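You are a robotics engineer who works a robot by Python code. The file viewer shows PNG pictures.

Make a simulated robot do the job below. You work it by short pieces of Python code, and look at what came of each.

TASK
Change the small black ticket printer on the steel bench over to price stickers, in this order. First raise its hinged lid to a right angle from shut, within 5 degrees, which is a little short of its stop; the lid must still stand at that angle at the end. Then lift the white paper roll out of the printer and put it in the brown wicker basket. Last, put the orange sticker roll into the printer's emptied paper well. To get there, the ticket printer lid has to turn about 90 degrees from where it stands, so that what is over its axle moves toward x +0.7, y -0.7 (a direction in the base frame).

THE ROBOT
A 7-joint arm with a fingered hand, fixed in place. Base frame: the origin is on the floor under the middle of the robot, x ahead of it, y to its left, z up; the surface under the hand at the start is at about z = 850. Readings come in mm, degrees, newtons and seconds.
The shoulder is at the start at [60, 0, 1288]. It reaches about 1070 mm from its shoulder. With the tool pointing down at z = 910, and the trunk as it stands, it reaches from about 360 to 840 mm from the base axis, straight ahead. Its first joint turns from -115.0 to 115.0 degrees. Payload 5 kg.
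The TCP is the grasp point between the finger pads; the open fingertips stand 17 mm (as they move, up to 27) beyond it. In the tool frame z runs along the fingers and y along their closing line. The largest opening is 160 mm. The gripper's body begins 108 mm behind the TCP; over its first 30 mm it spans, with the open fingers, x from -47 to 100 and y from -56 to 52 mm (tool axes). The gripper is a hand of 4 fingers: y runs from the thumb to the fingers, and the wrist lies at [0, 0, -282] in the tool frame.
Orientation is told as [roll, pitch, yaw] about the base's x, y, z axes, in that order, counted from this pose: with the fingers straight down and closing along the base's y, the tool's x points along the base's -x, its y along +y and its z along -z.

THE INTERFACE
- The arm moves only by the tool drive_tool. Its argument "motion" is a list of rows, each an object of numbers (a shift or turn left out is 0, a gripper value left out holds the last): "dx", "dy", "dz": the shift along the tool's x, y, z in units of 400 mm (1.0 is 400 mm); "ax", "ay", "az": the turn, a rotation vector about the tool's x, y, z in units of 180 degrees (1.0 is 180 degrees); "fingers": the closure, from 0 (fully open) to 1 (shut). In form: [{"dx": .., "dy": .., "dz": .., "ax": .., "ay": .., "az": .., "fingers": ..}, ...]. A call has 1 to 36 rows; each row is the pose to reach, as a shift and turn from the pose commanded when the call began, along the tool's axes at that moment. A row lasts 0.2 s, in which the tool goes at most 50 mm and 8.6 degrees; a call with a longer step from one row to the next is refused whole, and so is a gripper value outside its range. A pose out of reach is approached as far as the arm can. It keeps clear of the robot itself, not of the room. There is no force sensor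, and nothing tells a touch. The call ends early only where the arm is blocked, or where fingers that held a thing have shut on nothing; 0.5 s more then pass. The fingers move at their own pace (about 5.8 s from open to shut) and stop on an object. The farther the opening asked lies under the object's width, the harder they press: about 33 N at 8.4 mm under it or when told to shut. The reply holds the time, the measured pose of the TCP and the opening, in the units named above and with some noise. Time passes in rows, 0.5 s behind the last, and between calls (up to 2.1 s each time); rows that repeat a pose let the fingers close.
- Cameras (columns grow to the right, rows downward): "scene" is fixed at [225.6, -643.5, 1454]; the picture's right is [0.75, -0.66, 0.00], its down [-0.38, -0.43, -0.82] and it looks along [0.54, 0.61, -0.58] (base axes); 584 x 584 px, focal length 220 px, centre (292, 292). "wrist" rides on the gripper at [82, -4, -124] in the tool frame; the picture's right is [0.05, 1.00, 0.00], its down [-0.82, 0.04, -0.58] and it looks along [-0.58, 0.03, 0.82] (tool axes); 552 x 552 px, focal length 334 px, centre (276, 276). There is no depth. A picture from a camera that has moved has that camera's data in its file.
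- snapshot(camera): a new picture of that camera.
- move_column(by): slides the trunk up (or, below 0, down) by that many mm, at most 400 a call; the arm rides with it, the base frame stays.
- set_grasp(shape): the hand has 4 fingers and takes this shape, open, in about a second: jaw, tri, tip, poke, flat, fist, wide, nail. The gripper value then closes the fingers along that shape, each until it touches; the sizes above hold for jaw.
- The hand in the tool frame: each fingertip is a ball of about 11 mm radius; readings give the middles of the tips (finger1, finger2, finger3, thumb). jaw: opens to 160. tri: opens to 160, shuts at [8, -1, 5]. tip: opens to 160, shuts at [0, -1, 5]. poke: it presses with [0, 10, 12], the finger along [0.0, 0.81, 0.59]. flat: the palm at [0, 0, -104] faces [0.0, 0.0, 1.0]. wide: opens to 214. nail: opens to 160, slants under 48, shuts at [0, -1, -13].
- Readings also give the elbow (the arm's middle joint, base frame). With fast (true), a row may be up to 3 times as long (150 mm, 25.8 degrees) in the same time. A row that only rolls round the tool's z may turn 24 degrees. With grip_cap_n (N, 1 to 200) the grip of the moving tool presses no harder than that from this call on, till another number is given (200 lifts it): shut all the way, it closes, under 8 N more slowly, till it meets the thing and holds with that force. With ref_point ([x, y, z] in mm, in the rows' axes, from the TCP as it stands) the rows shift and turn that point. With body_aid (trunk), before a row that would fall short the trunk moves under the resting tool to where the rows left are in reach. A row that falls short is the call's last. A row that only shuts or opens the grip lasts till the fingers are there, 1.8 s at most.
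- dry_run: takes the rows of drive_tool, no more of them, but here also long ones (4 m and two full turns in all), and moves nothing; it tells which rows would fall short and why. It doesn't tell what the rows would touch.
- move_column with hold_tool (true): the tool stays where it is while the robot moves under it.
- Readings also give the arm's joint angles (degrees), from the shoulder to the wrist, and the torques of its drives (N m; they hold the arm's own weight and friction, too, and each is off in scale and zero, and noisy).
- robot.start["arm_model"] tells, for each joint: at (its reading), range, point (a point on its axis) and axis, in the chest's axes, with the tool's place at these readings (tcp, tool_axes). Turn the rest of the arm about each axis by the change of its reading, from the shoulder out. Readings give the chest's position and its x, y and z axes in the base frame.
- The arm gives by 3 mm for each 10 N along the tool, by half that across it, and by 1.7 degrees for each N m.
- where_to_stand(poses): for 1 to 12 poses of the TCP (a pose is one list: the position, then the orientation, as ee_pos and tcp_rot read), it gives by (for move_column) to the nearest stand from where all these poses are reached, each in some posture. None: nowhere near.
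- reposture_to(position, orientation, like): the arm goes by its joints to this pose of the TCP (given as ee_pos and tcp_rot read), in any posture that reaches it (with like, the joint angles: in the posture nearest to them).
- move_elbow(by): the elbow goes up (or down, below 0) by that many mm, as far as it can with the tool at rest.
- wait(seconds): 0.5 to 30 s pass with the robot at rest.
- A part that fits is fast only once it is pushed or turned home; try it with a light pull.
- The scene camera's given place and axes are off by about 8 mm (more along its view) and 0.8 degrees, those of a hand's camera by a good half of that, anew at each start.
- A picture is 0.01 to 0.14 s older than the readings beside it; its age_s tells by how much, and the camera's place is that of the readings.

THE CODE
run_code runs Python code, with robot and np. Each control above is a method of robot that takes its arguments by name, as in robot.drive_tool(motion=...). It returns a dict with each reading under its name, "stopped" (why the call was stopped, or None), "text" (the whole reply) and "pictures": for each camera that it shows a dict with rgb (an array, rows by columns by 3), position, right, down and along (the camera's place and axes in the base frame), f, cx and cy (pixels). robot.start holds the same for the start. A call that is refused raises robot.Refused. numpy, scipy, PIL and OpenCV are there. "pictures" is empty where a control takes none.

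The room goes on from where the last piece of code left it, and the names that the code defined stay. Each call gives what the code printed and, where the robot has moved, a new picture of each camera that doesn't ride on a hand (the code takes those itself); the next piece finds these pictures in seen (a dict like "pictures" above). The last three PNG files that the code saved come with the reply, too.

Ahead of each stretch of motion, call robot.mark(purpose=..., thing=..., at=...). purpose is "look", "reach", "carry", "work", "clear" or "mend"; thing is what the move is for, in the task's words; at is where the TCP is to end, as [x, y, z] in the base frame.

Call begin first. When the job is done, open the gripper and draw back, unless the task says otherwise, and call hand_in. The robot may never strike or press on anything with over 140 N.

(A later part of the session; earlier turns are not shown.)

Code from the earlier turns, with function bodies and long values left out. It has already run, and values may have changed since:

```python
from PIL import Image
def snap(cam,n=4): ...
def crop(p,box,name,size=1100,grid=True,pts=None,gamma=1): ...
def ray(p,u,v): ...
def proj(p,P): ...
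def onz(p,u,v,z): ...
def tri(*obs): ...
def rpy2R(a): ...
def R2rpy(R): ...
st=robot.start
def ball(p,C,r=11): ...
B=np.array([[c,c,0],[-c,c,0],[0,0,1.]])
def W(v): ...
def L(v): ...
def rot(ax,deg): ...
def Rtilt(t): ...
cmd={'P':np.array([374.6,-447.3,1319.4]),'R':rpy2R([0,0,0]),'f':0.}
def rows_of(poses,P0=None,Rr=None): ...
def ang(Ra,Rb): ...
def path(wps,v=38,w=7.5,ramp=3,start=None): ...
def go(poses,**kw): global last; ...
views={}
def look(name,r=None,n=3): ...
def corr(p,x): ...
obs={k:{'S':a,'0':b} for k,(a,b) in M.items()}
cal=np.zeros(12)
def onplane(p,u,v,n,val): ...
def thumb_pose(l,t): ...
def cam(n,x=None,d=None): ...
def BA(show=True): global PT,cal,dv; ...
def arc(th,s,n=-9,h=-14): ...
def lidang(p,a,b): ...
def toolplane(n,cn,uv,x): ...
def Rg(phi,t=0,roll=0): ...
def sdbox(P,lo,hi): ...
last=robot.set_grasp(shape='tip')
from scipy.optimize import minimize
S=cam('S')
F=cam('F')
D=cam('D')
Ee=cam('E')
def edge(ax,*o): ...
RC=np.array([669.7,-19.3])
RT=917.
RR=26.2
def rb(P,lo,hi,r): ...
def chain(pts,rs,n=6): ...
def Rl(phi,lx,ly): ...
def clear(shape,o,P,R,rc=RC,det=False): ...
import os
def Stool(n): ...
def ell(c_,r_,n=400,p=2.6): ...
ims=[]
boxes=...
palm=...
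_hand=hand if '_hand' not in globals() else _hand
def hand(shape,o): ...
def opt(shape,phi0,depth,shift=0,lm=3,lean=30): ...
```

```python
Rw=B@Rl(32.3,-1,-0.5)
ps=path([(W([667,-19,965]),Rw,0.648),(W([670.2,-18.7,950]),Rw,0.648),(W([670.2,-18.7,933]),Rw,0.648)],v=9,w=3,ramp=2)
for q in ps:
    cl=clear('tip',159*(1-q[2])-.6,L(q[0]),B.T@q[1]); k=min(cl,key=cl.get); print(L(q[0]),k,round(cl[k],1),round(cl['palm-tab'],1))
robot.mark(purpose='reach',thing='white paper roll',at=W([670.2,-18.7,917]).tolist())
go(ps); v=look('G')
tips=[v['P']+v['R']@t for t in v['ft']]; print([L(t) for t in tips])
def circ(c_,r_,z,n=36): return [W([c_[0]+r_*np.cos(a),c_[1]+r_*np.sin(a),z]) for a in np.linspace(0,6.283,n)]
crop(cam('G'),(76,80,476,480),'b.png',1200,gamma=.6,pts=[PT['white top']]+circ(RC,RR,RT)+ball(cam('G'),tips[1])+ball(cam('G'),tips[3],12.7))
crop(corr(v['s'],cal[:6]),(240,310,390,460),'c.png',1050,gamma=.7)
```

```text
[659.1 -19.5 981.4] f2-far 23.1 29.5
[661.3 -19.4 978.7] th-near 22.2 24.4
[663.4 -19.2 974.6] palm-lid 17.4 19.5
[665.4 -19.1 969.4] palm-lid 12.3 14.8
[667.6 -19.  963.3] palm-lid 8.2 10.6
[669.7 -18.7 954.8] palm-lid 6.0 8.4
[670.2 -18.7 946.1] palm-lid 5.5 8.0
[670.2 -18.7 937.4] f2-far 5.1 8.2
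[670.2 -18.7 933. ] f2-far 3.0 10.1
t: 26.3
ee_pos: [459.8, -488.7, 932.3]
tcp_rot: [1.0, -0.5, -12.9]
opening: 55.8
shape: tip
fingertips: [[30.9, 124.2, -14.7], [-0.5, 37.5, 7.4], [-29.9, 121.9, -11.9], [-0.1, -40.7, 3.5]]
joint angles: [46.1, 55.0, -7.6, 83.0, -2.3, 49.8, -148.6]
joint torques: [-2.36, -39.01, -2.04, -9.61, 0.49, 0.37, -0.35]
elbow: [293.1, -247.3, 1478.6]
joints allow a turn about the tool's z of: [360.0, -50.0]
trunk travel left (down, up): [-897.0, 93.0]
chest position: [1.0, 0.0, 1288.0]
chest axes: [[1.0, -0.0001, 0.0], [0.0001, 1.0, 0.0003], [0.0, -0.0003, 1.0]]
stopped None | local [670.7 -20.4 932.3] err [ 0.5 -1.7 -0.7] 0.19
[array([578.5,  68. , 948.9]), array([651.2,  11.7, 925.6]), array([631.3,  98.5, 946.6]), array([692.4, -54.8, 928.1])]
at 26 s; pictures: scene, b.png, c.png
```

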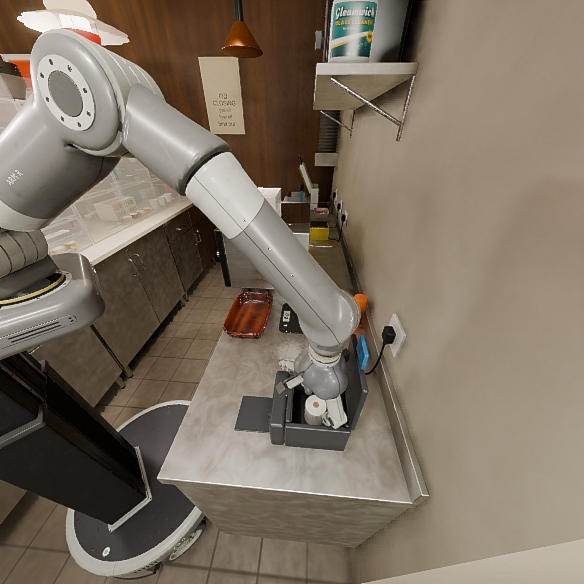

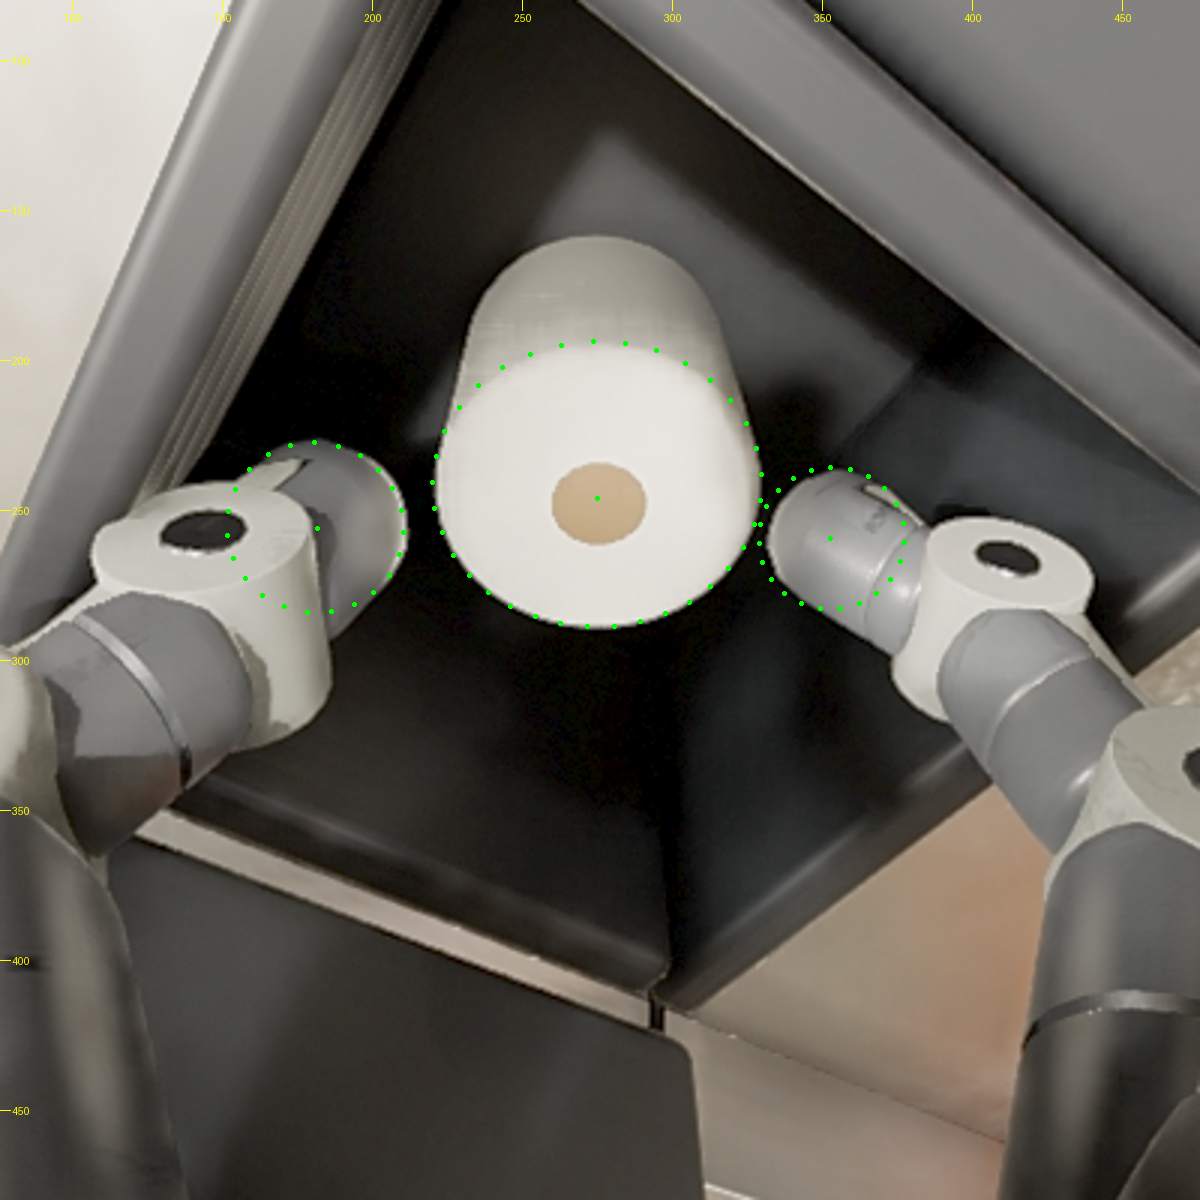

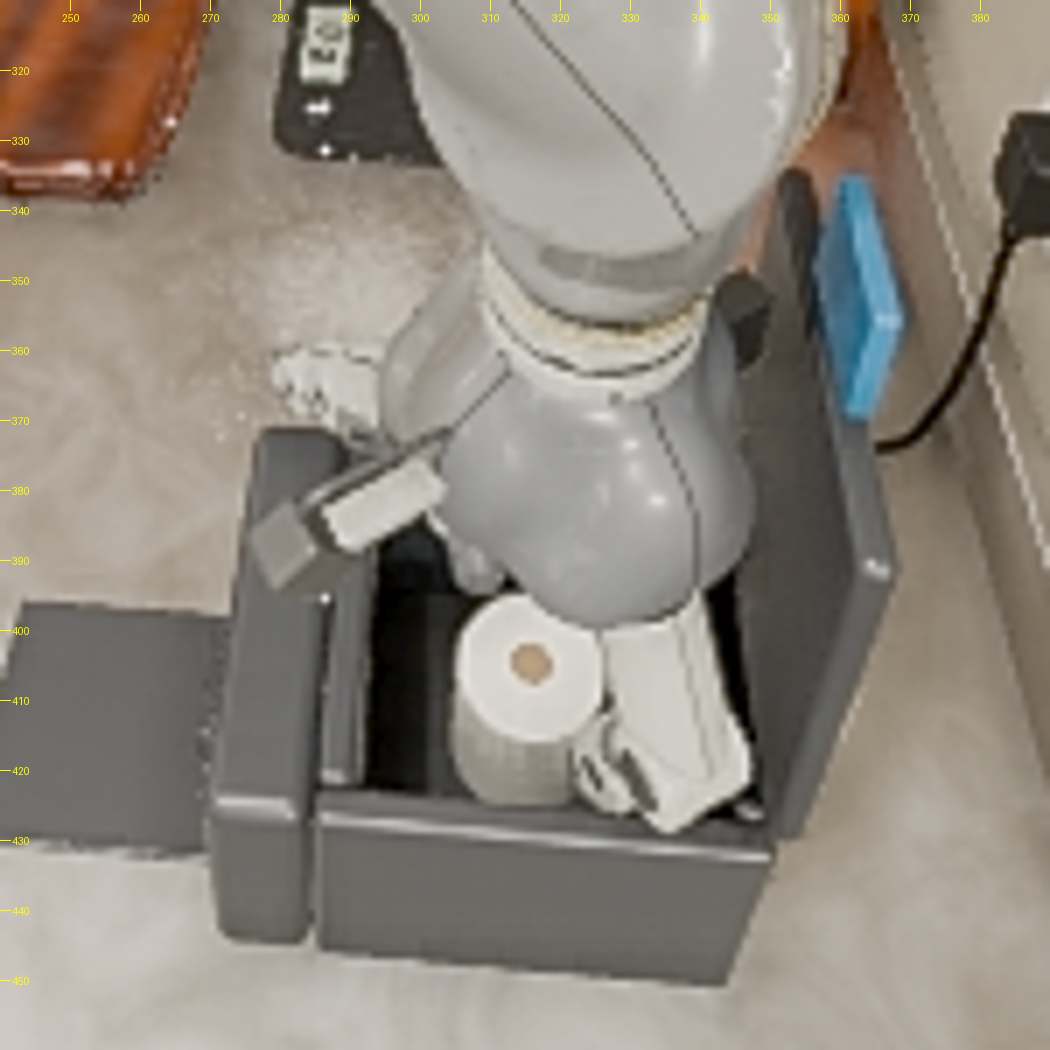

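```python
obs['white top']['G']=(275.6,247.8); BA(False); print(L(PT['white top']))
v=views['G']; X=onz(cam('G'),275.6,247.8,PT['white top'][2]); t=v['R'].T@(X-v['P']); print('roll in tool',t)
# where the roll would lie after a vertical descent of 16 mm
t2=v['R'].T@(X-(v['P']-[0,0,16])); print(t2)
d=v['R']@np.array([t2[0]+0.2,t2[1]+0.4,0]); d[2]=0; print(L(d))
P0=cmd['P'].copy()
ps=[(P0+d*min(1,(i+1)/2)-[0,0,z],Rw) for i,z in enumerate((2,6,10,13,15,16))]
go(ps); v=look('H')
tips=[v['P']+v['R']@t for t in v['ft']]; print([L(t) for t in tips])
print({k:round(float(x),1) for k,x in clear('tip',last['opening'],L(v['P']),B.T@v['R']).items() if x<5})
crop(cam('H'),(76,80,476,480),'b.png',1200,gamma=.6,pts=[PT['white top']]+circ(RC,RR,RT))
crop(corr(v['s'],cal[:6]),(240,310,390,460),'c.png',1050,gamma=.7)
```

```text
[7.55, 0.07, -2.89, -0.81, 0.54, -0.36, 1.15, 1.25, 0.58, 0.2, -0.22, 0.15] 27.938028325368528 {'0': [-0.15, -0.03, -0.12, -0.02, -0.09, 0.04], 'A': [-0.08, -0.2, 0.06, 0.1, 0.01, -0.08], 'B': [0.5, -0.04, -0.0, 0.02, 0.09, 0.02], 'C': [-0.11, 0.58, 0.01, -0.15, -0.03, -0.05], 'D': [0.01, -0.15, -0.1, 0.04, -0.02, 0.04], 'E': [0.28, 0.04, -0.11, -0.0, 0.04, 0.06], 'F': [-0.1, 0.17, 0.32, -0.02, 0.0, -0.04], 'G': [-0.03, -0.19, -0.02, 0.03, -0.01, -0.0]}
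[669.7 -19.1 917.8]
roll in tool [ 0.2  1.4 14.6]
[ 0.   1.7 -1.4]
[-1.3  1.7  0. ]
t: 28.0
ee_pos: [460.8, -488.1, 924.9]
tcp_rot: [0.7, -0.9, -11.8]
opening: 50.8
shape: tip
fingertips: [[30.9, 124.2, -14.7], [-0.3, 35.2, 5.5], [-29.9, 121.9, -11.9], [0.2, -38.2, 4.2]]
joint angles: [46.3, 55.9, -7.1, 82.9, -2.3, 48.7, -148.9]
joint torques: [-3.75, -26.7, -0.73, -5.18, 1.33, 0.71, 0.01]
elbow: [290.6, -251.7, 1471.8]
joints allow a turn about the tool's z of: [360.0, -50.0]
trunk travel left (down, up): [-897.0, 93.0]
chest position: [-0.9, 0.5, 1288.1]
chest axes: [[1.0, 0.0, 0.001], [0.0, 1.0, -0.0006], [-0.001, 0.0006, 1.0]]
stopped None | local [671.  -19.3 924.9] err [ 2.1 -2.3  7.9] 1.03
[array([577. ,  67.4, 940.6]), array([652. ,  10.4, 919.8]), array([629.2,  98.8, 938.8]), array([691.8, -51.3, 920.2])]
{'th-near': 3.7, 'th-roll': 0.2, 'f1-block': 0.8, 'f2-far': 3.8, 'f2-roll': -1.2}
at 28 s; pictures: scene, b.png, c.png
```

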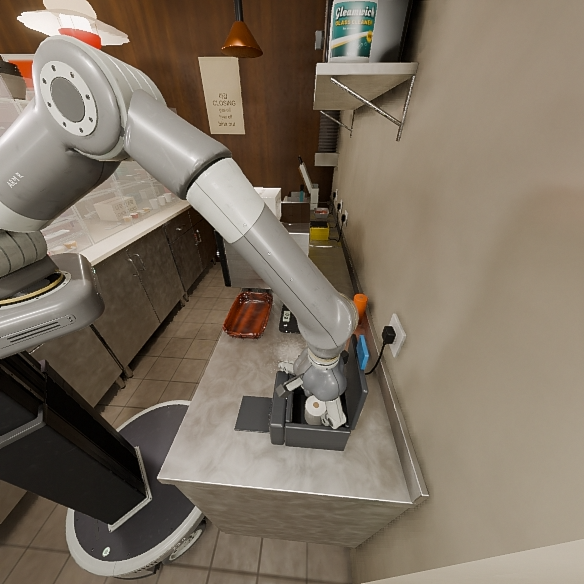

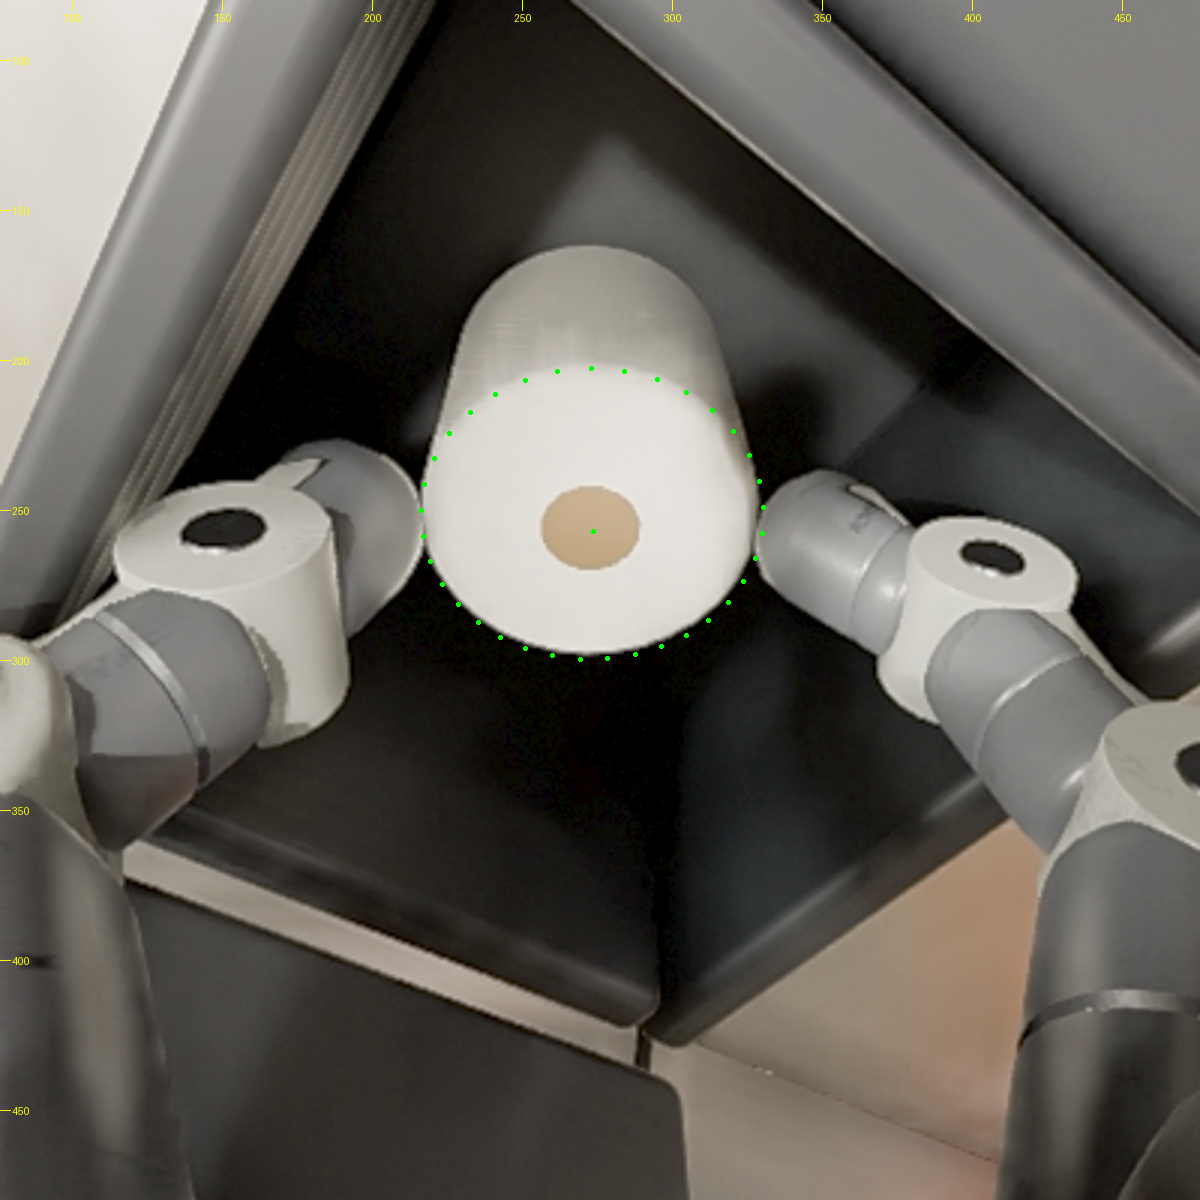

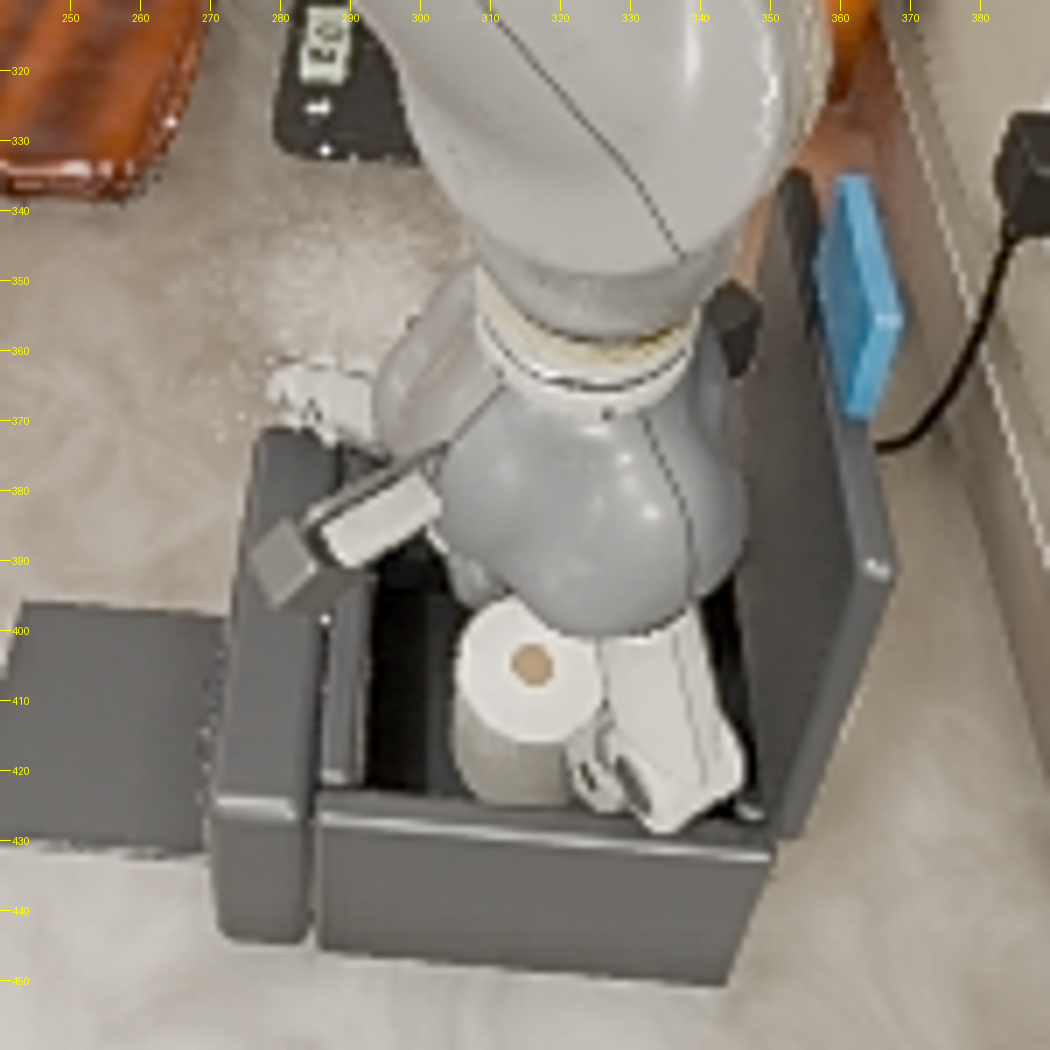

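```python
def boxlink(a,b,w,t,n=22):
    a=np.array(a,float);b=np.array(b,float); d=(b-a)/np.linalg.norm(b-a); x=np.array([1.,0,0]); nn=np.cross(d,x)
    P=[a+(b-a)*s+x*sx*w+nn*st_*t for s in np.linspace(0,1,n) for sx in(-1,1) for st_ in(-1,1)]
    P+=[a+x*sx*w+t*(nn*np.cos(u)+d*np.sin(u)) for sx in(-1,1) for u in np.linspace(0,6.28,16)]
    return np.array(P)
HP=dict(fw=11.5,ft=11.,tw=13.,tt=13.)
def hand(shape,o):
    d=(o-62.2)/2; parts={}
    def fin(J,r,w,t):
        A,ra=chain(J[:2],[r]); M_=boxlink(J[1],J[2],w,t); Pp=boxlink(J[2],J[3],w+1,t+1.5)
        return np.vstack([A,M_,Pp]),np.r_[ra,np.zeros(len(M_)+len(Pp))]
    parts['th']=fin([[0,-43.7-d,4.2],[0,-49.5-.85*d,-20.5],[0,-68-.55*d,-56],[0,-42,-114]],12.7,HP['tw'],HP['tt'])
    for nm,x in (('f1',30),('f2',0),('f3',-30)):
        act=nm=='f2' or shape=='jaw' or (shape=='tri' and nm=='f1')
        parts[nm]=fin([[x,42+d,5.7],[x,55+.85*d,-17.5],[x,62.5+.55*d,-56],[x,39,-114]] if act else [[x,123,-14],[x,107,-33],[x,80.5,-64.5],[x,39,-114]],11,HP['fw'],HP['ft'])
    parts['palm']=(palm,np.zeros(len(palm))); return parts
for k in ('far','near','front','back','block'): boxes[k]=(boxes[k][0],boxes[k][1],0.5)
RT=917.6; RR=26.
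for n,o in (('G',55.8),('H',50.8)):
    v=views[n]; print(n,{k:round(float(x),1) for k,x in clear('tip',o,L(v['P']),B.T@v['R']).items() if x<6})
print(toolplane('G','w',(143.7,257),13.5),toolplane('H','w',(150.3,256),13.5),toolplane('G','w',(412,266.3),12),toolplane('H','w',(406.7,265.7),12))
# wrench from the change of joint torques
am=st['arm_model']
def fk(q):
    Rr=np.eye(3);t=np.zeros(3);ax=[];pt=[]
    for i in range(7):
        a=Rr@np.array(am['axis'][i]); p=Rr@np.array(am['point'][i])+t; ax.append(a);pt.append(p)
        Q=rot(a,q[i]-am['at'][i]); Rr=Q@Rr; t=Q@(t-p)+p
    return Rr@np.array(am['tcp'])+t,Rr@np.array(am['tool_axes']).T,np.array(ax),np.array(pt)
T,_,ax,pt=fk(last['joint angles'])
J=np.c_[np.cross(ax,(T-pt)/1000),ax]
dt=np.array(last['joint torques'])-np.array([-2.36,-39.2,-2.0,-9.5,0.49,0.37,-0.35])
wr=np.linalg.lstsq(J,-dt,rcond=None)[0]; print(L(wr[:3]),np.round(L(wr[3:]),2).tolist())
ims=[]
for n in 'GH':
    v=views[n]; pts=[v['P']+v['R']@np.array(j) for j in ([30,123,-14],[42,107,-33],[43,80.5,-64.5])]+[W([566,48.5,948]),W([599,48.5,948])]
    crop(corr(v['s'],cal[:6]),(268,345,318,395),'t.png',600,gamma=1,pts=pts); a=np.array(Image.open('t.png'))
    crop(corr(v['s'],cal[:6]),(310,390,360,440),'t.png',600,gamma=.8); ims.append(np.vstack([a,np.array(Image.open('t.png'))]))
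os.remove('t.png'); Image.fromarray(np.hstack(ims)).save('a.png')
crop(cam('H'),(0,0,552,552),'b.png',1104,gamma=.5)
```

```text
G {'th-near': -0.6, 'th-roll': 6.0, 'f1-block': 4.7, 'f2-far': 0.0, 'f2-roll': 4.0, 'palm-lid': 4.9}
H {'th-near': -0.5, 'th-roll': 0.2, 'f1-far': 5.8, 'f1-block': -0.6, 'f2-far': -0.4, 'f2-roll': -1.1}
[ 13.5 -47.9 -19.2] [ 13.5 -46.5 -15.5] [ 12.   54.1 -15.5] [ 12.  53. -13.]
[-6.2 -2.2 20.6] [0.62, -1.77, 0.62]
at 28 s; pictures: a.png, b.png
```

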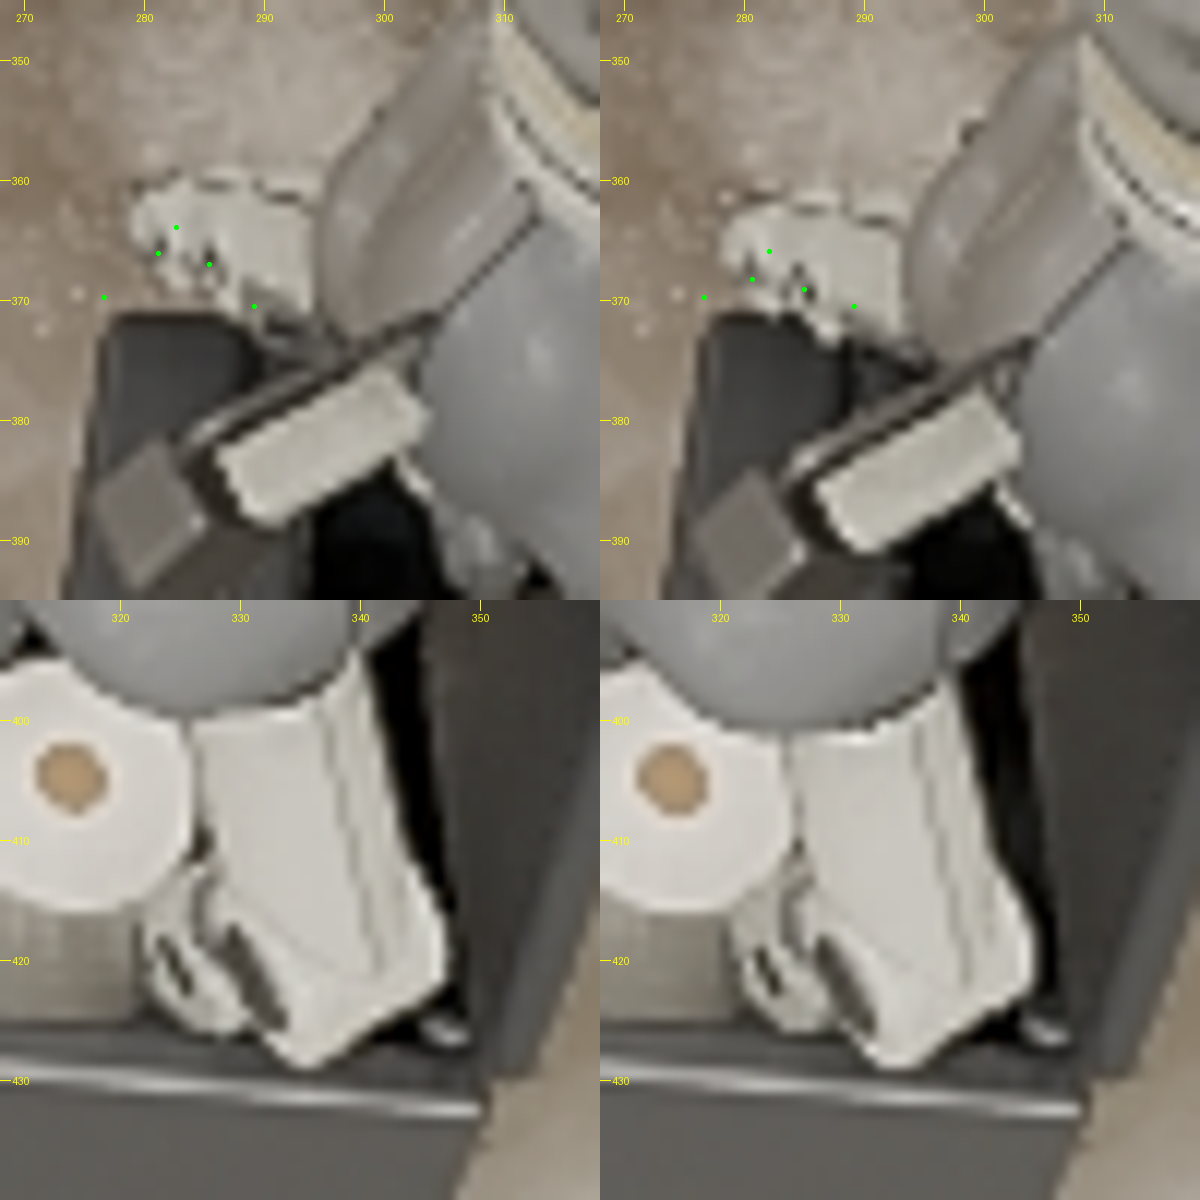

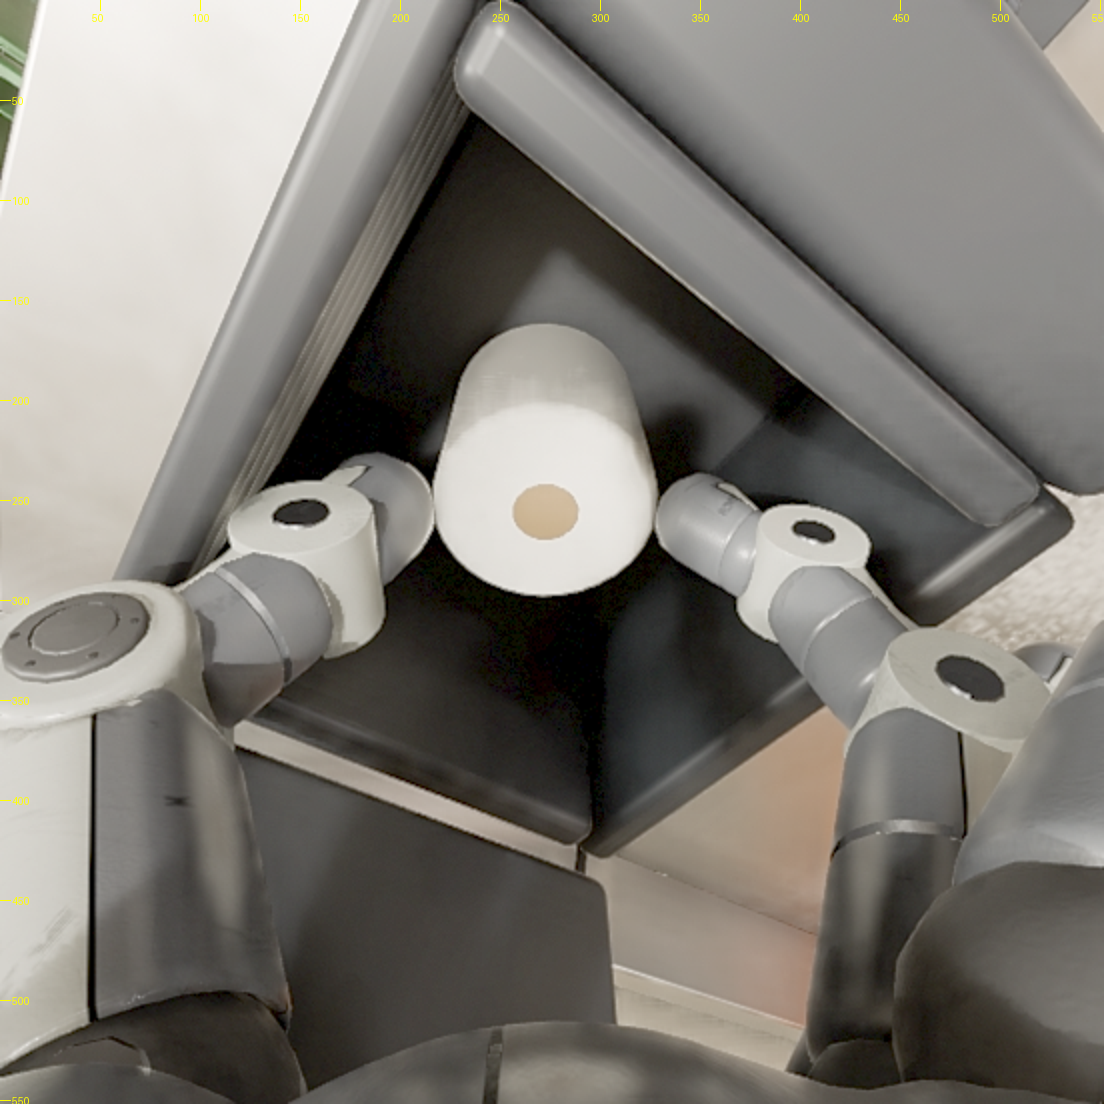

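```python
def opt2(shape,phi0,shift=0,lm=2,lean=30,c0=-0.5,x0=None):
    def un(x): return x[0],np.r_[RC+x[1:3],RT+x[3]],Rl(*x[4:7]),RC+x[7:9]
    def con(x):
        o,P,R,rc=un(x); cl=np.array([v-(lm if k.endswith('lid') else (0 if k.endswith('roll') else c0)) for k,v in clear(shape,o,P,R,rc).items()])
        hd=hand(shape,o); tips=[P+R@hd[k][0][0] for k in (['th','f2'] if shape=='tip' else ['th','f1','f2'])]
        xr=(R.T@(np.r_[rc,RT-x[9]]-P))[0]
        return np.r_[cl,[RT-x[9]-t[2] for t in tips],xr+2,(2 if shape=='tip' else 20)-xr]
    s=minimize(lambda x:-x[9]+.002*(x[5]**2+x[6]**2),x0 or [53,0,0,10,phi0,0,0,0,0,-5],constraints={'type':'ineq','fun':con},bounds=[(35,70),(-30,30),(-30,30),(-30,30),(phi0-50,phi0+50),(-lean,lean),(-lean,lean),(-shift-.01,shift+.01),(-shift-.01,shift+.01),(-30,25)],method='SLSQP',options={'maxiter':100,'eps':1e-3})
    cl=clear(shape,*un(s.x)); print(shape,shift,s.x,{k:round(float(v),1) for k,v in cl.items() if v<2.2})
    return s.x
for sh,phi,sf in (('tip',33,0),('tip',33,3),('tip',33,20),('tip',55,0),('tip',90,0),('tri',38,0),('tri',38,20),('tri',-143,0),('tri',-143,20),('tri',128,20)): opt2(sh,phi,sf)
```

```text
tip 0 [53.9 -1.6 -0.8  8.1 34.3 -0.7  2.6 -0.  -0.  -3.4] {'th-near': -0.5, 'th-roll': 1.0, 'f1-block': -0.5, 'f2-far': -0.5, 'f2-roll': 1.5, 'palm-lid': 2.0}
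tip 3 [55.  -5.4 -1.1  8.1 35.2 -1.   4.4 -3.  -1.6 -3.2] {'th-near': -0.5, 'th-roll': 0.0, 'f1-block': -0.5, 'f2-far': -0.5, 'palm-lid': 2.0}
tip 20 [55.2 -6.9 -1.1  8.1 35.3 -1.1  4.7 -6.3 -1.4 -3.1] {'th-near': -0.5, 'th-roll': 1.1, 'f1-block': -0.5, 'f2-far': -0.5}
tip 0 [57.1 -0.8  3.6 11.4 35.3 -2.6 -9.2 -0.   0.  -7.5] {'th-near': -0.5, 'th-roll': 0.1, 'f1-block': -0.5, 'f2-far': -0.5}
tip 0 [ 35.  30.  30. -30.  40. -30.  30.  -0.   0.  25.] {'th-back': -17.3, 'f1-lid': -5.7, 'f2-far': -12.1, 'f2-lid': -5.6, 'f3-lid': 1.6, 'palm-lid': -5.7}
tri 0 [52.9  4.1  0.2 14.6 23.7 -1.  -2.1 -0.   0.  -9.7] {'th-near': -0.5, 'f1-front': -0.5, 'f2-far': -0.5, 'palm-lid': 2.0}
tri 20 [ 47.1  30.   -4.1  22.9  -0.    9.   -8.5  19.7  -0.7 -24.4] {'f1-far': -0.5, 'f1-roll': 0.4, 'f2-far': 0.3, 'f3-lid': 1.9, 'palm-lid': -1.3, 'palm-tab': -3.0}
tri 0 [  35.    27.9  -28.     1.7 -193.    24.7  -29.8    0.    -0.     0.1] {'th-lid': -5.7, 'th-roll': -0.0, 'f1-near': -13.9, 'f1-back': -0.6, 'f2-near': -14.2, 'palm-lid': -5.4}
tri 20 [  46.2   -6.7   -1.7    1.6 -144.5   -4.5    5.3    6.1    6.9   -1.4] {'th-far': -0.5, 'th-front': -0.5, 'th-roll': 0.0, 'f1-back': -0.3, 'f1-lid': 2.0, 'f1-roll': 0.0, 'f2-near': -0.5, 'f2-roll': 0.1}
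tri 20 [ 35.   -7.5   1.4  10.7 135.2 -11.9   2.9 -15.6  -4.8 -12.5] {'th-far': -0.5, 'th-roll': 0.0, 'f1-near': -0.5, 'f2-roll': -0.0, 'palm-lid': 2.0}
at 28 s; pictures: none, as the robot has not moved
```

```python
P0=cmd['P'].copy()
ps=[(P0+W([.3,-.5,0])*s,B@Rl(32.3+3.7*s,-1,-0.5+1.0*s)) for s in (.35,.7,1)]
go(ps); v=look('I')
tips=[v['P']+v['R']@t for t in v['ft']]; print([L(t) for t in tips],R2rpy(cmd['R']))
print({k:round(float(x),1) for k,x in clear('tip',last['opening'],L(v['P']),B.T@v['R']).items() if x<8})
crop(cam('I'),(76,80,476,480),'b.png',1200,gamma=.6,pts=[PT['white top']]+circ(RC,RR,RT))
crop(corr(v['s'],cal[:6]),(240,310,390,460),'c.png',1050,gamma=.7)
```

```text
t: 29.1
ee_pos: [460.6, -487.4, 922.7]
tcp_rot: [1.2, 0.2, -9.3]
opening: 54.3
shape: tip
fingertips: [[29.8, 127.8, -16.7], [-0.8, 35.5, 7.3], [-29.9, 121.9, -11.9], [0.4, -41.8, 4.0]]
joint angles: [46.4, 56.6, -6.8, 81.4, -4.0, 50.7, -151.1]
joint torques: [-2.67, -29.58, -2.08, -6.13, 0.2, 0.69, -0.51]
elbow: [294.5, -250.2, 1471.4]
joints allow a turn about the tool's z of: [360.0, -50.0]
trunk travel left (down, up): [-897.0, 93.0]
chest position: [-0.1, 1.5, 1287.4]
chest axes: [[1.0, 0.0002, 0.0004], [-0.0002, 1.0, -0.0003], [-0.0004, 0.0003, 1.0]]
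stopped None | local [670.3 -19.  922.7] err [ 1.2 -1.4  5.7] 0.48
[array([571.8,  67.2, 942.2]), array([650.2,  10.4, 916.1]), array([623.7,  97.3, 937. ]), array([694.3, -53.1, 917.8])] [ 1.   0.5 -9. ]
{'th-near': -1.2, 'th-lid': 4.1, 'th-roll': 1.0, 'f1-far': 4.0, 'f1-block': -3.6, 'f2-far': -0.9, 'f2-roll': 1.1, 'palm-lid': 5.0}
at 29 s; pictures: scene, b.png, c.png
```

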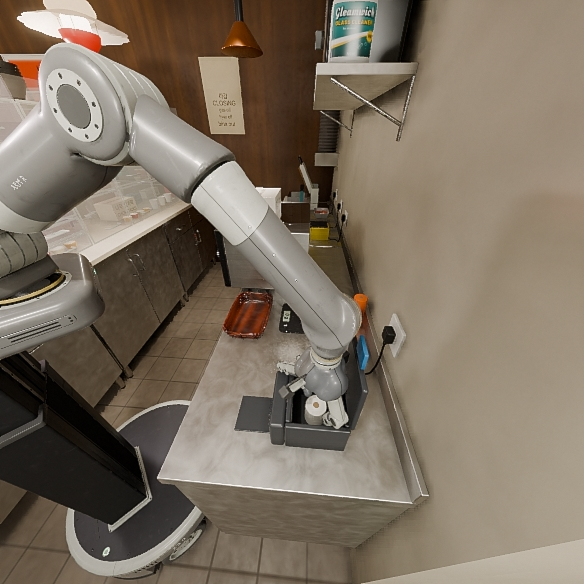

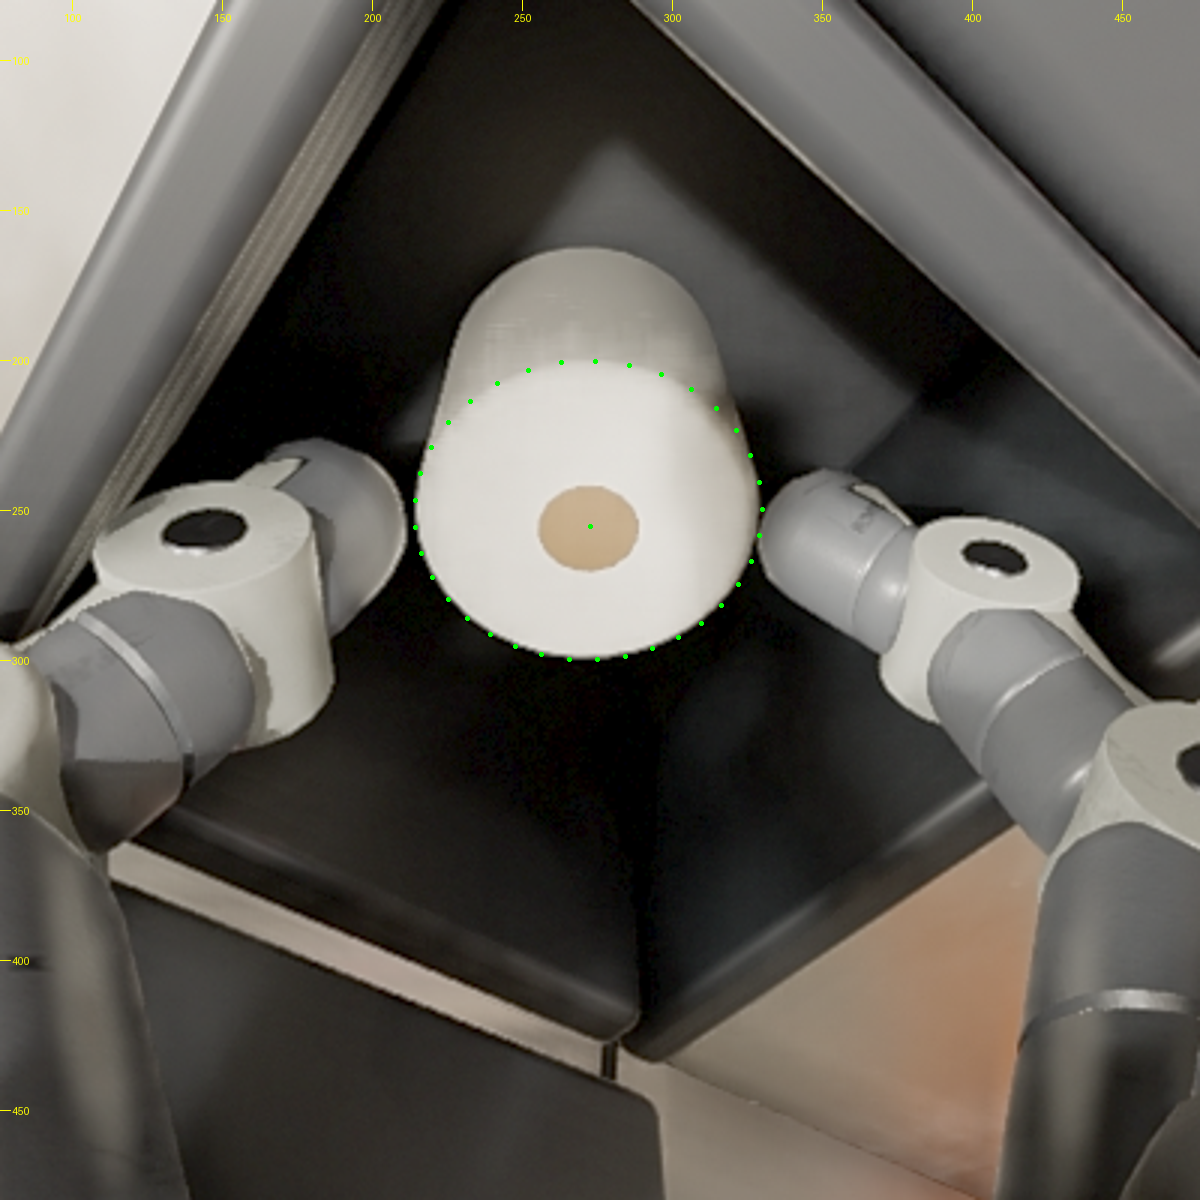

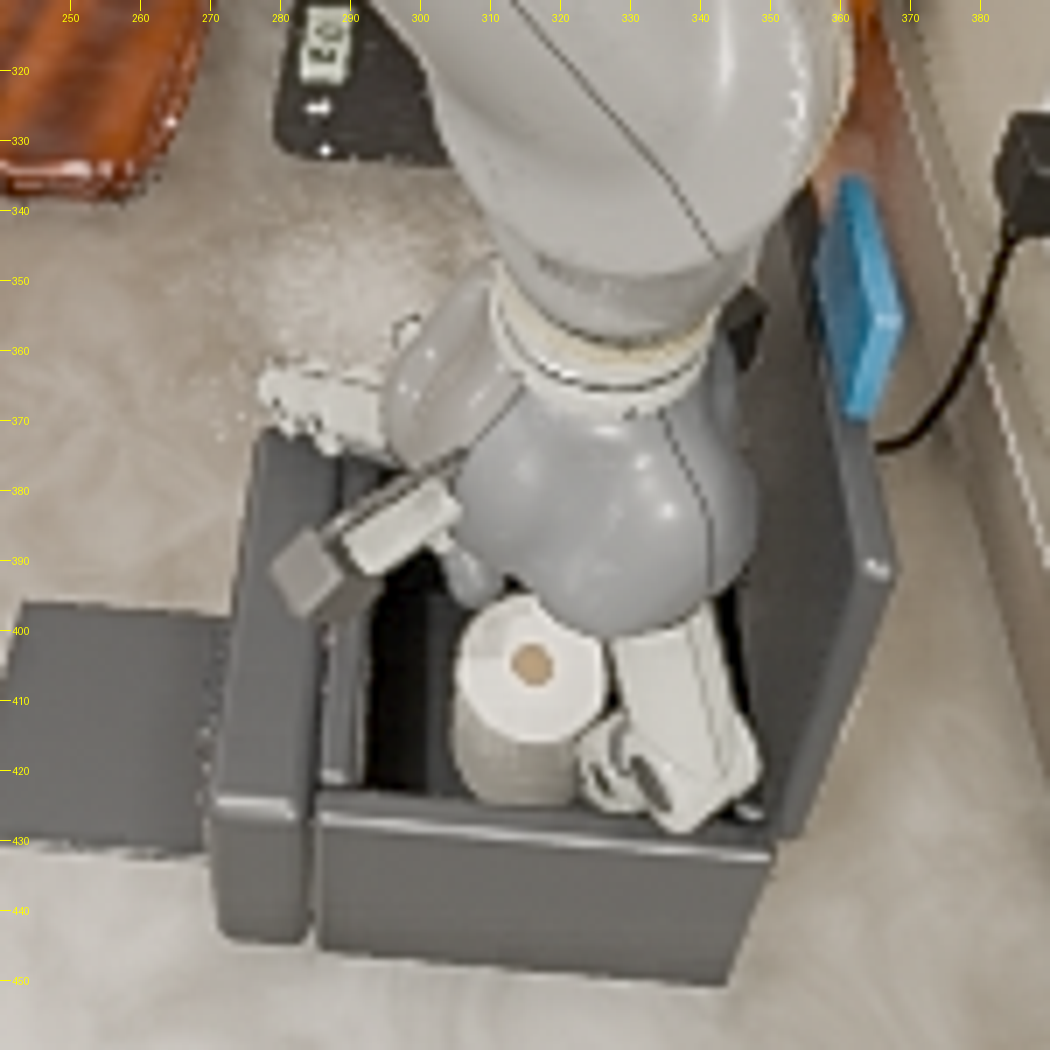

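```python
P0=cmd['P'].copy()
ps=[(P0+W([-.8,-1.2,-1.5])*s,B@Rl(36+2.7*s,-1,0.5-0.6*s)) for s in (.35,.7,1)]
go(ps); v=look('J')
tips=[v['P']+v['R']@t for t in v['ft']]; print([L(t) for t in tips],R2rpy(cmd['R']))
print({k:round(float(x),1) for k,x in clear('tip',last['opening'],L(v['P']),B.T@v['R']).items() if x<8})
crop(cam('J'),(76,80,476,480),'b.png',1200,gamma=.6,pts=[PT['white top']]+circ(RC,RR,RT))
crop(corr(v['s'],cal[:6]),(240,310,390,460),'c.png',1050,gamma=.7)
```

```text
t: 30.2
ee_pos: [462.4, -488.5, 922.0]
tcp_rot: [1.4, -0.1, -7.5]
opening: 57.0
shape: tip
fingertips: [[29.7, 128.6, -18.0], [0.3, 37.5, 7.5], [-29.9, 121.9, -11.9], [0.8, -42.2, 3.8]]
joint angles: [47.1, 56.5, -5.9, 81.8, -4.2, 50.1, -152.7]
joint torques: [-1.67, -28.54, -2.05, -4.45, -0.58, 0.53, -0.94]
elbow: [289.6, -252.1, 1467.6]
joints allow a turn about the tool's z of: [360.0, -40.0]
trunk travel left (down, up): [-897.0, 93.0]
chest position: [0.2, 1.4, 1287.5]
chest axes: [[1.0, 0.0001, 0.0001], [-0.0001, 1.0, -0.0002], [-0.0001, 0.0002, 1.0]]
stopped None | local [672.4 -18.5 922. ] err [4.  0.3 6.5] 1.26
[array([570.8,  65.1, 943.1]), array([649.2,  11.3, 915.4]), array([622.1,  96.2, 936.9]), array([697.4, -52.3, 917.2])] [ 1.  -0.1 -6.3]
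{'th-near': -1.5, 'th-back': 5.5, 'th-lid': -0.1, 'th-roll': 3.3, 'f1-far': 3.5, 'f1-block': -6.1, 'f2-far': -1.3, 'f2-roll': 1.7, 'palm-lid': 4.2}
at 30 s; pictures: scene, b.png, c.png
```

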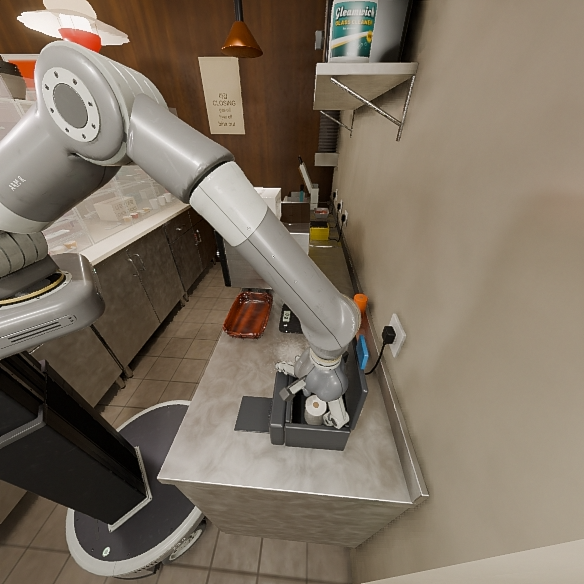

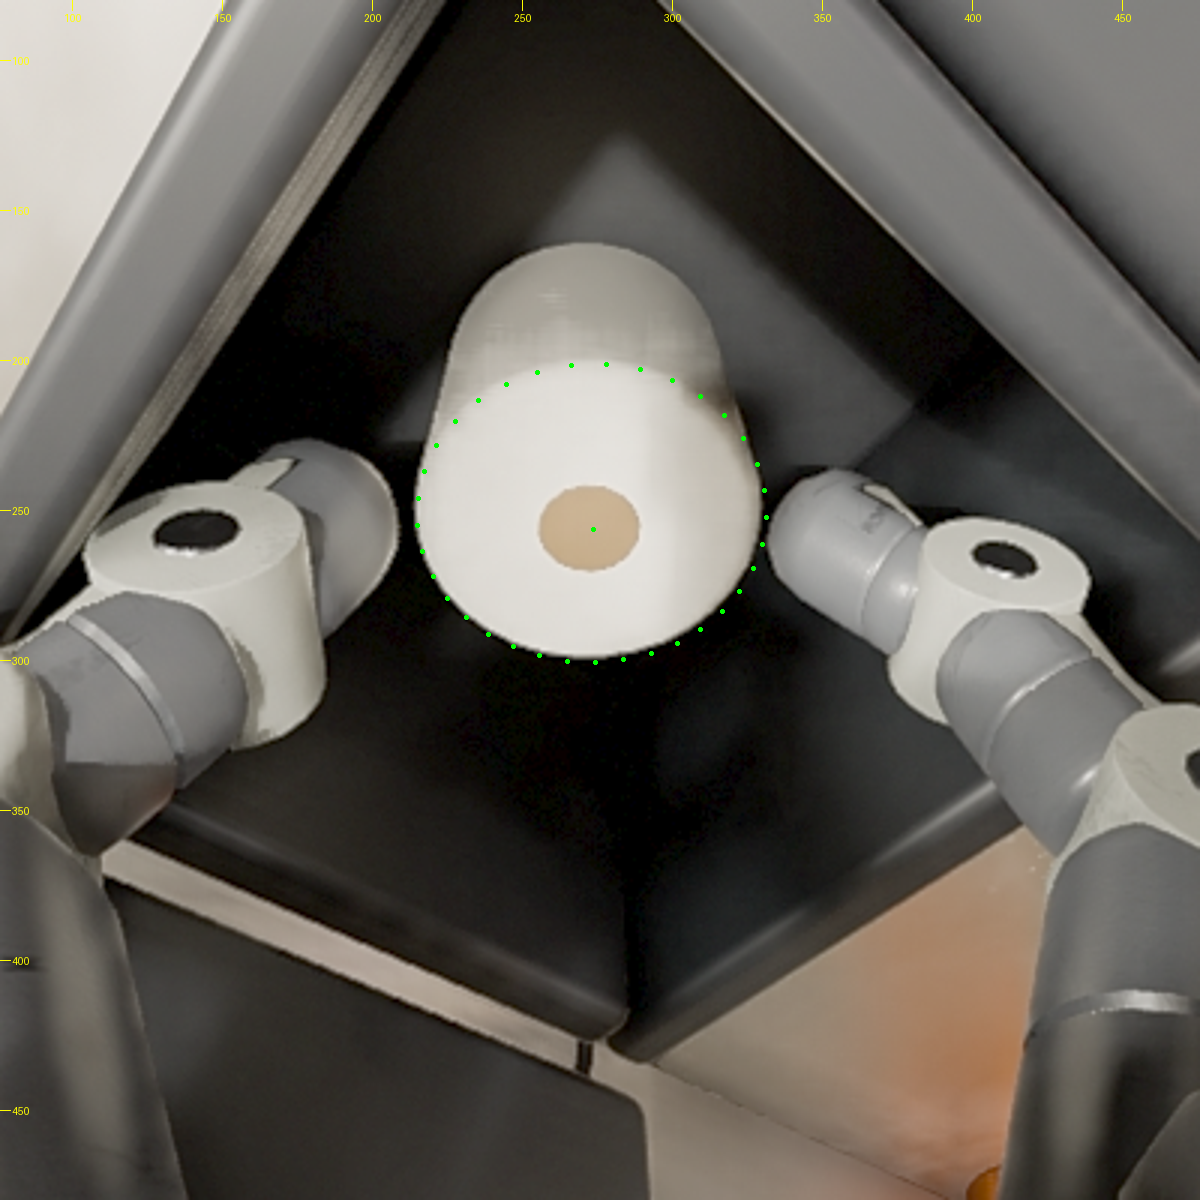

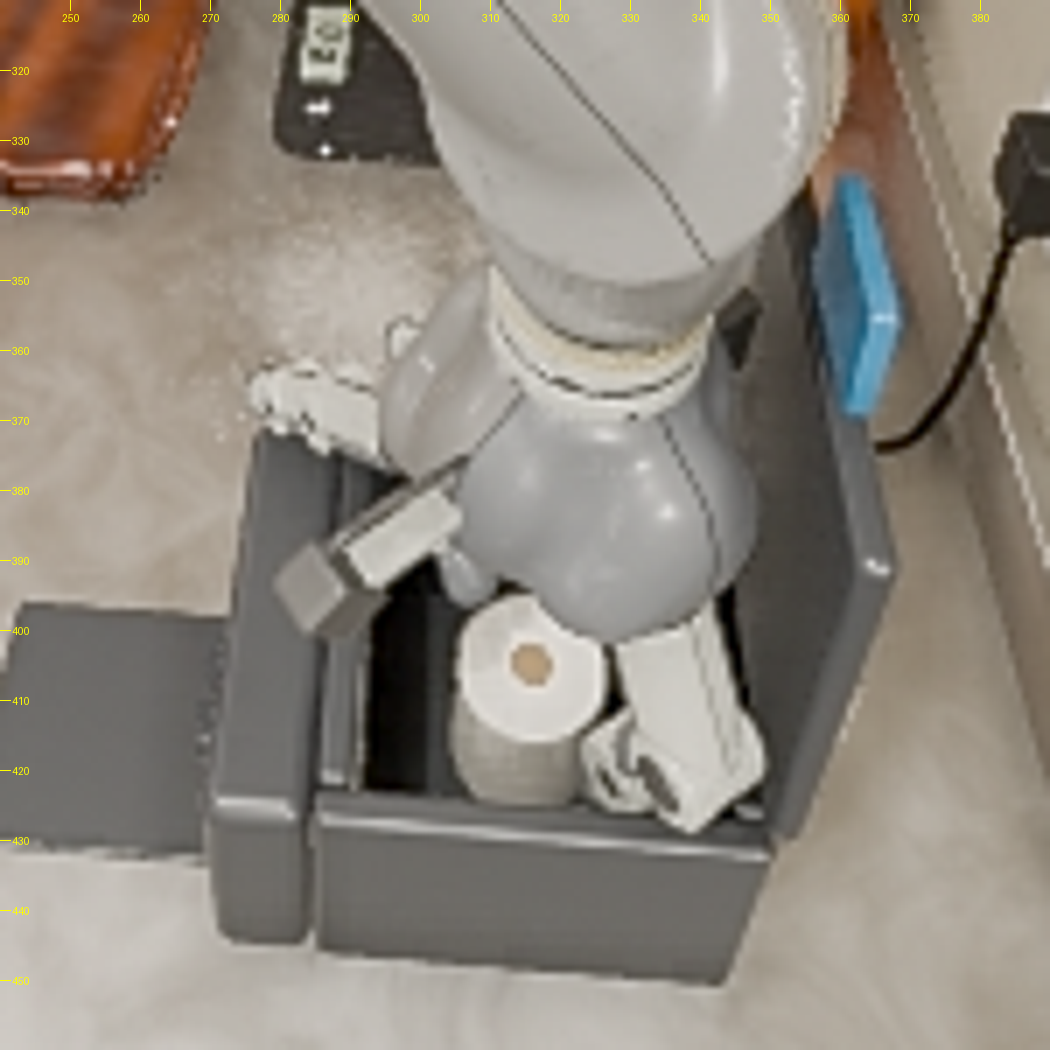

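```python
robot.mark(purpose='reach',thing='white paper roll',at=views['J']['P'].tolist())
go([(cmd['P'],cmd['R'],1.0)],grip_cap_n=10)
v=look('K'); crop(cam('K'),(126,130,426,430),'a.png',900,gamma=.6)
robot.mark(purpose='carry',thing='white paper roll',at=W([669,-19,950]).tolist())
ps=[(W([e,-19,z]),B@Rl(ph,-1,-0.1)) for e,z,ph in ((669.5,920,38),(670,926,37.3),(670,933,37),(669.5,941,37),(669,947,37))]
go(ps); v=look('L')
crop(cam('L'),(126,130,426,430),'b.png',900,gamma=.6)
crop(corr(v['s'],cal[:6]),(240,310,390,460),'c.png',1050,gamma=.7)
```

```text
t: 31.5
ee_pos: [460.7, -484.9, 917.3]
tcp_rot: [2.1, 0.2, -7.3]
opening: 45.1
shape: tip
fingertips: [[29.4, 126.9, -18.7], [0.7, 31.0, 5.9], [-29.4, 112.4, -5.3], [-1.1, -36.3, 4.3]]
joint angles: [47.1, 57.0, -5.8, 81.3, -4.4, 51.2, -153.0]
joint torques: [-0.69, -34.89, -3.57, -8.07, -0.92, -0.54, -0.8]
elbow: [293.0, -256.2, 1465.7]
joints allow a turn about the tool's z of: [360.0, -40.0]
trunk travel left (down, up): [-897.0, 93.0]
chest position: [0.4, 1.4, 1287.5]
chest axes: [[1.0, 0.0002, -0.0001], [-0.0002, 1.0, -0.0002], [0.0001, 0.0002, 1.0]]
stopped None | local [668.6 -17.1 917.3] err [0.3 1.6 1.8] 1.52
t: 33.0
ee_pos: [461.1, -484.6, 946.5]
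tcp_rot: [0.9, 0.1, -8.5]
opening: 45.1
shape: tip
fingertips: [[30.5, 114.0, -7.3], [0.7, 31.0, 5.9], [-30.0, 94.8, 4.1], [-1.1, -36.3, 4.3]]
joint angles: [45.7, 53.6, -7.5, 83.5, -4.0, 51.6, -152.2]
joint torques: [-0.64, -38.61, -3.71, -10.49, -0.54, -0.37, -0.64]
elbow: [293.2, -241.5, 1488.7]
joints allow a turn about the tool's z of: [360.0, -50.0]
trunk travel left (down, up): [-897.0, 93.0]
chest position: [1.0, -0.1, 1288.0]
chest axes: [[1.0, 0.0, -0.0002], [0.0, 1.0, -0.0002], [0.0002, 0.0002, 1.0]]
stopped None | local [668.7 -16.6 946.5] err [-0.3  2.4 -0.5] 0.55
at 33 s; pictures: scene, a.png, b.png, c.png
```

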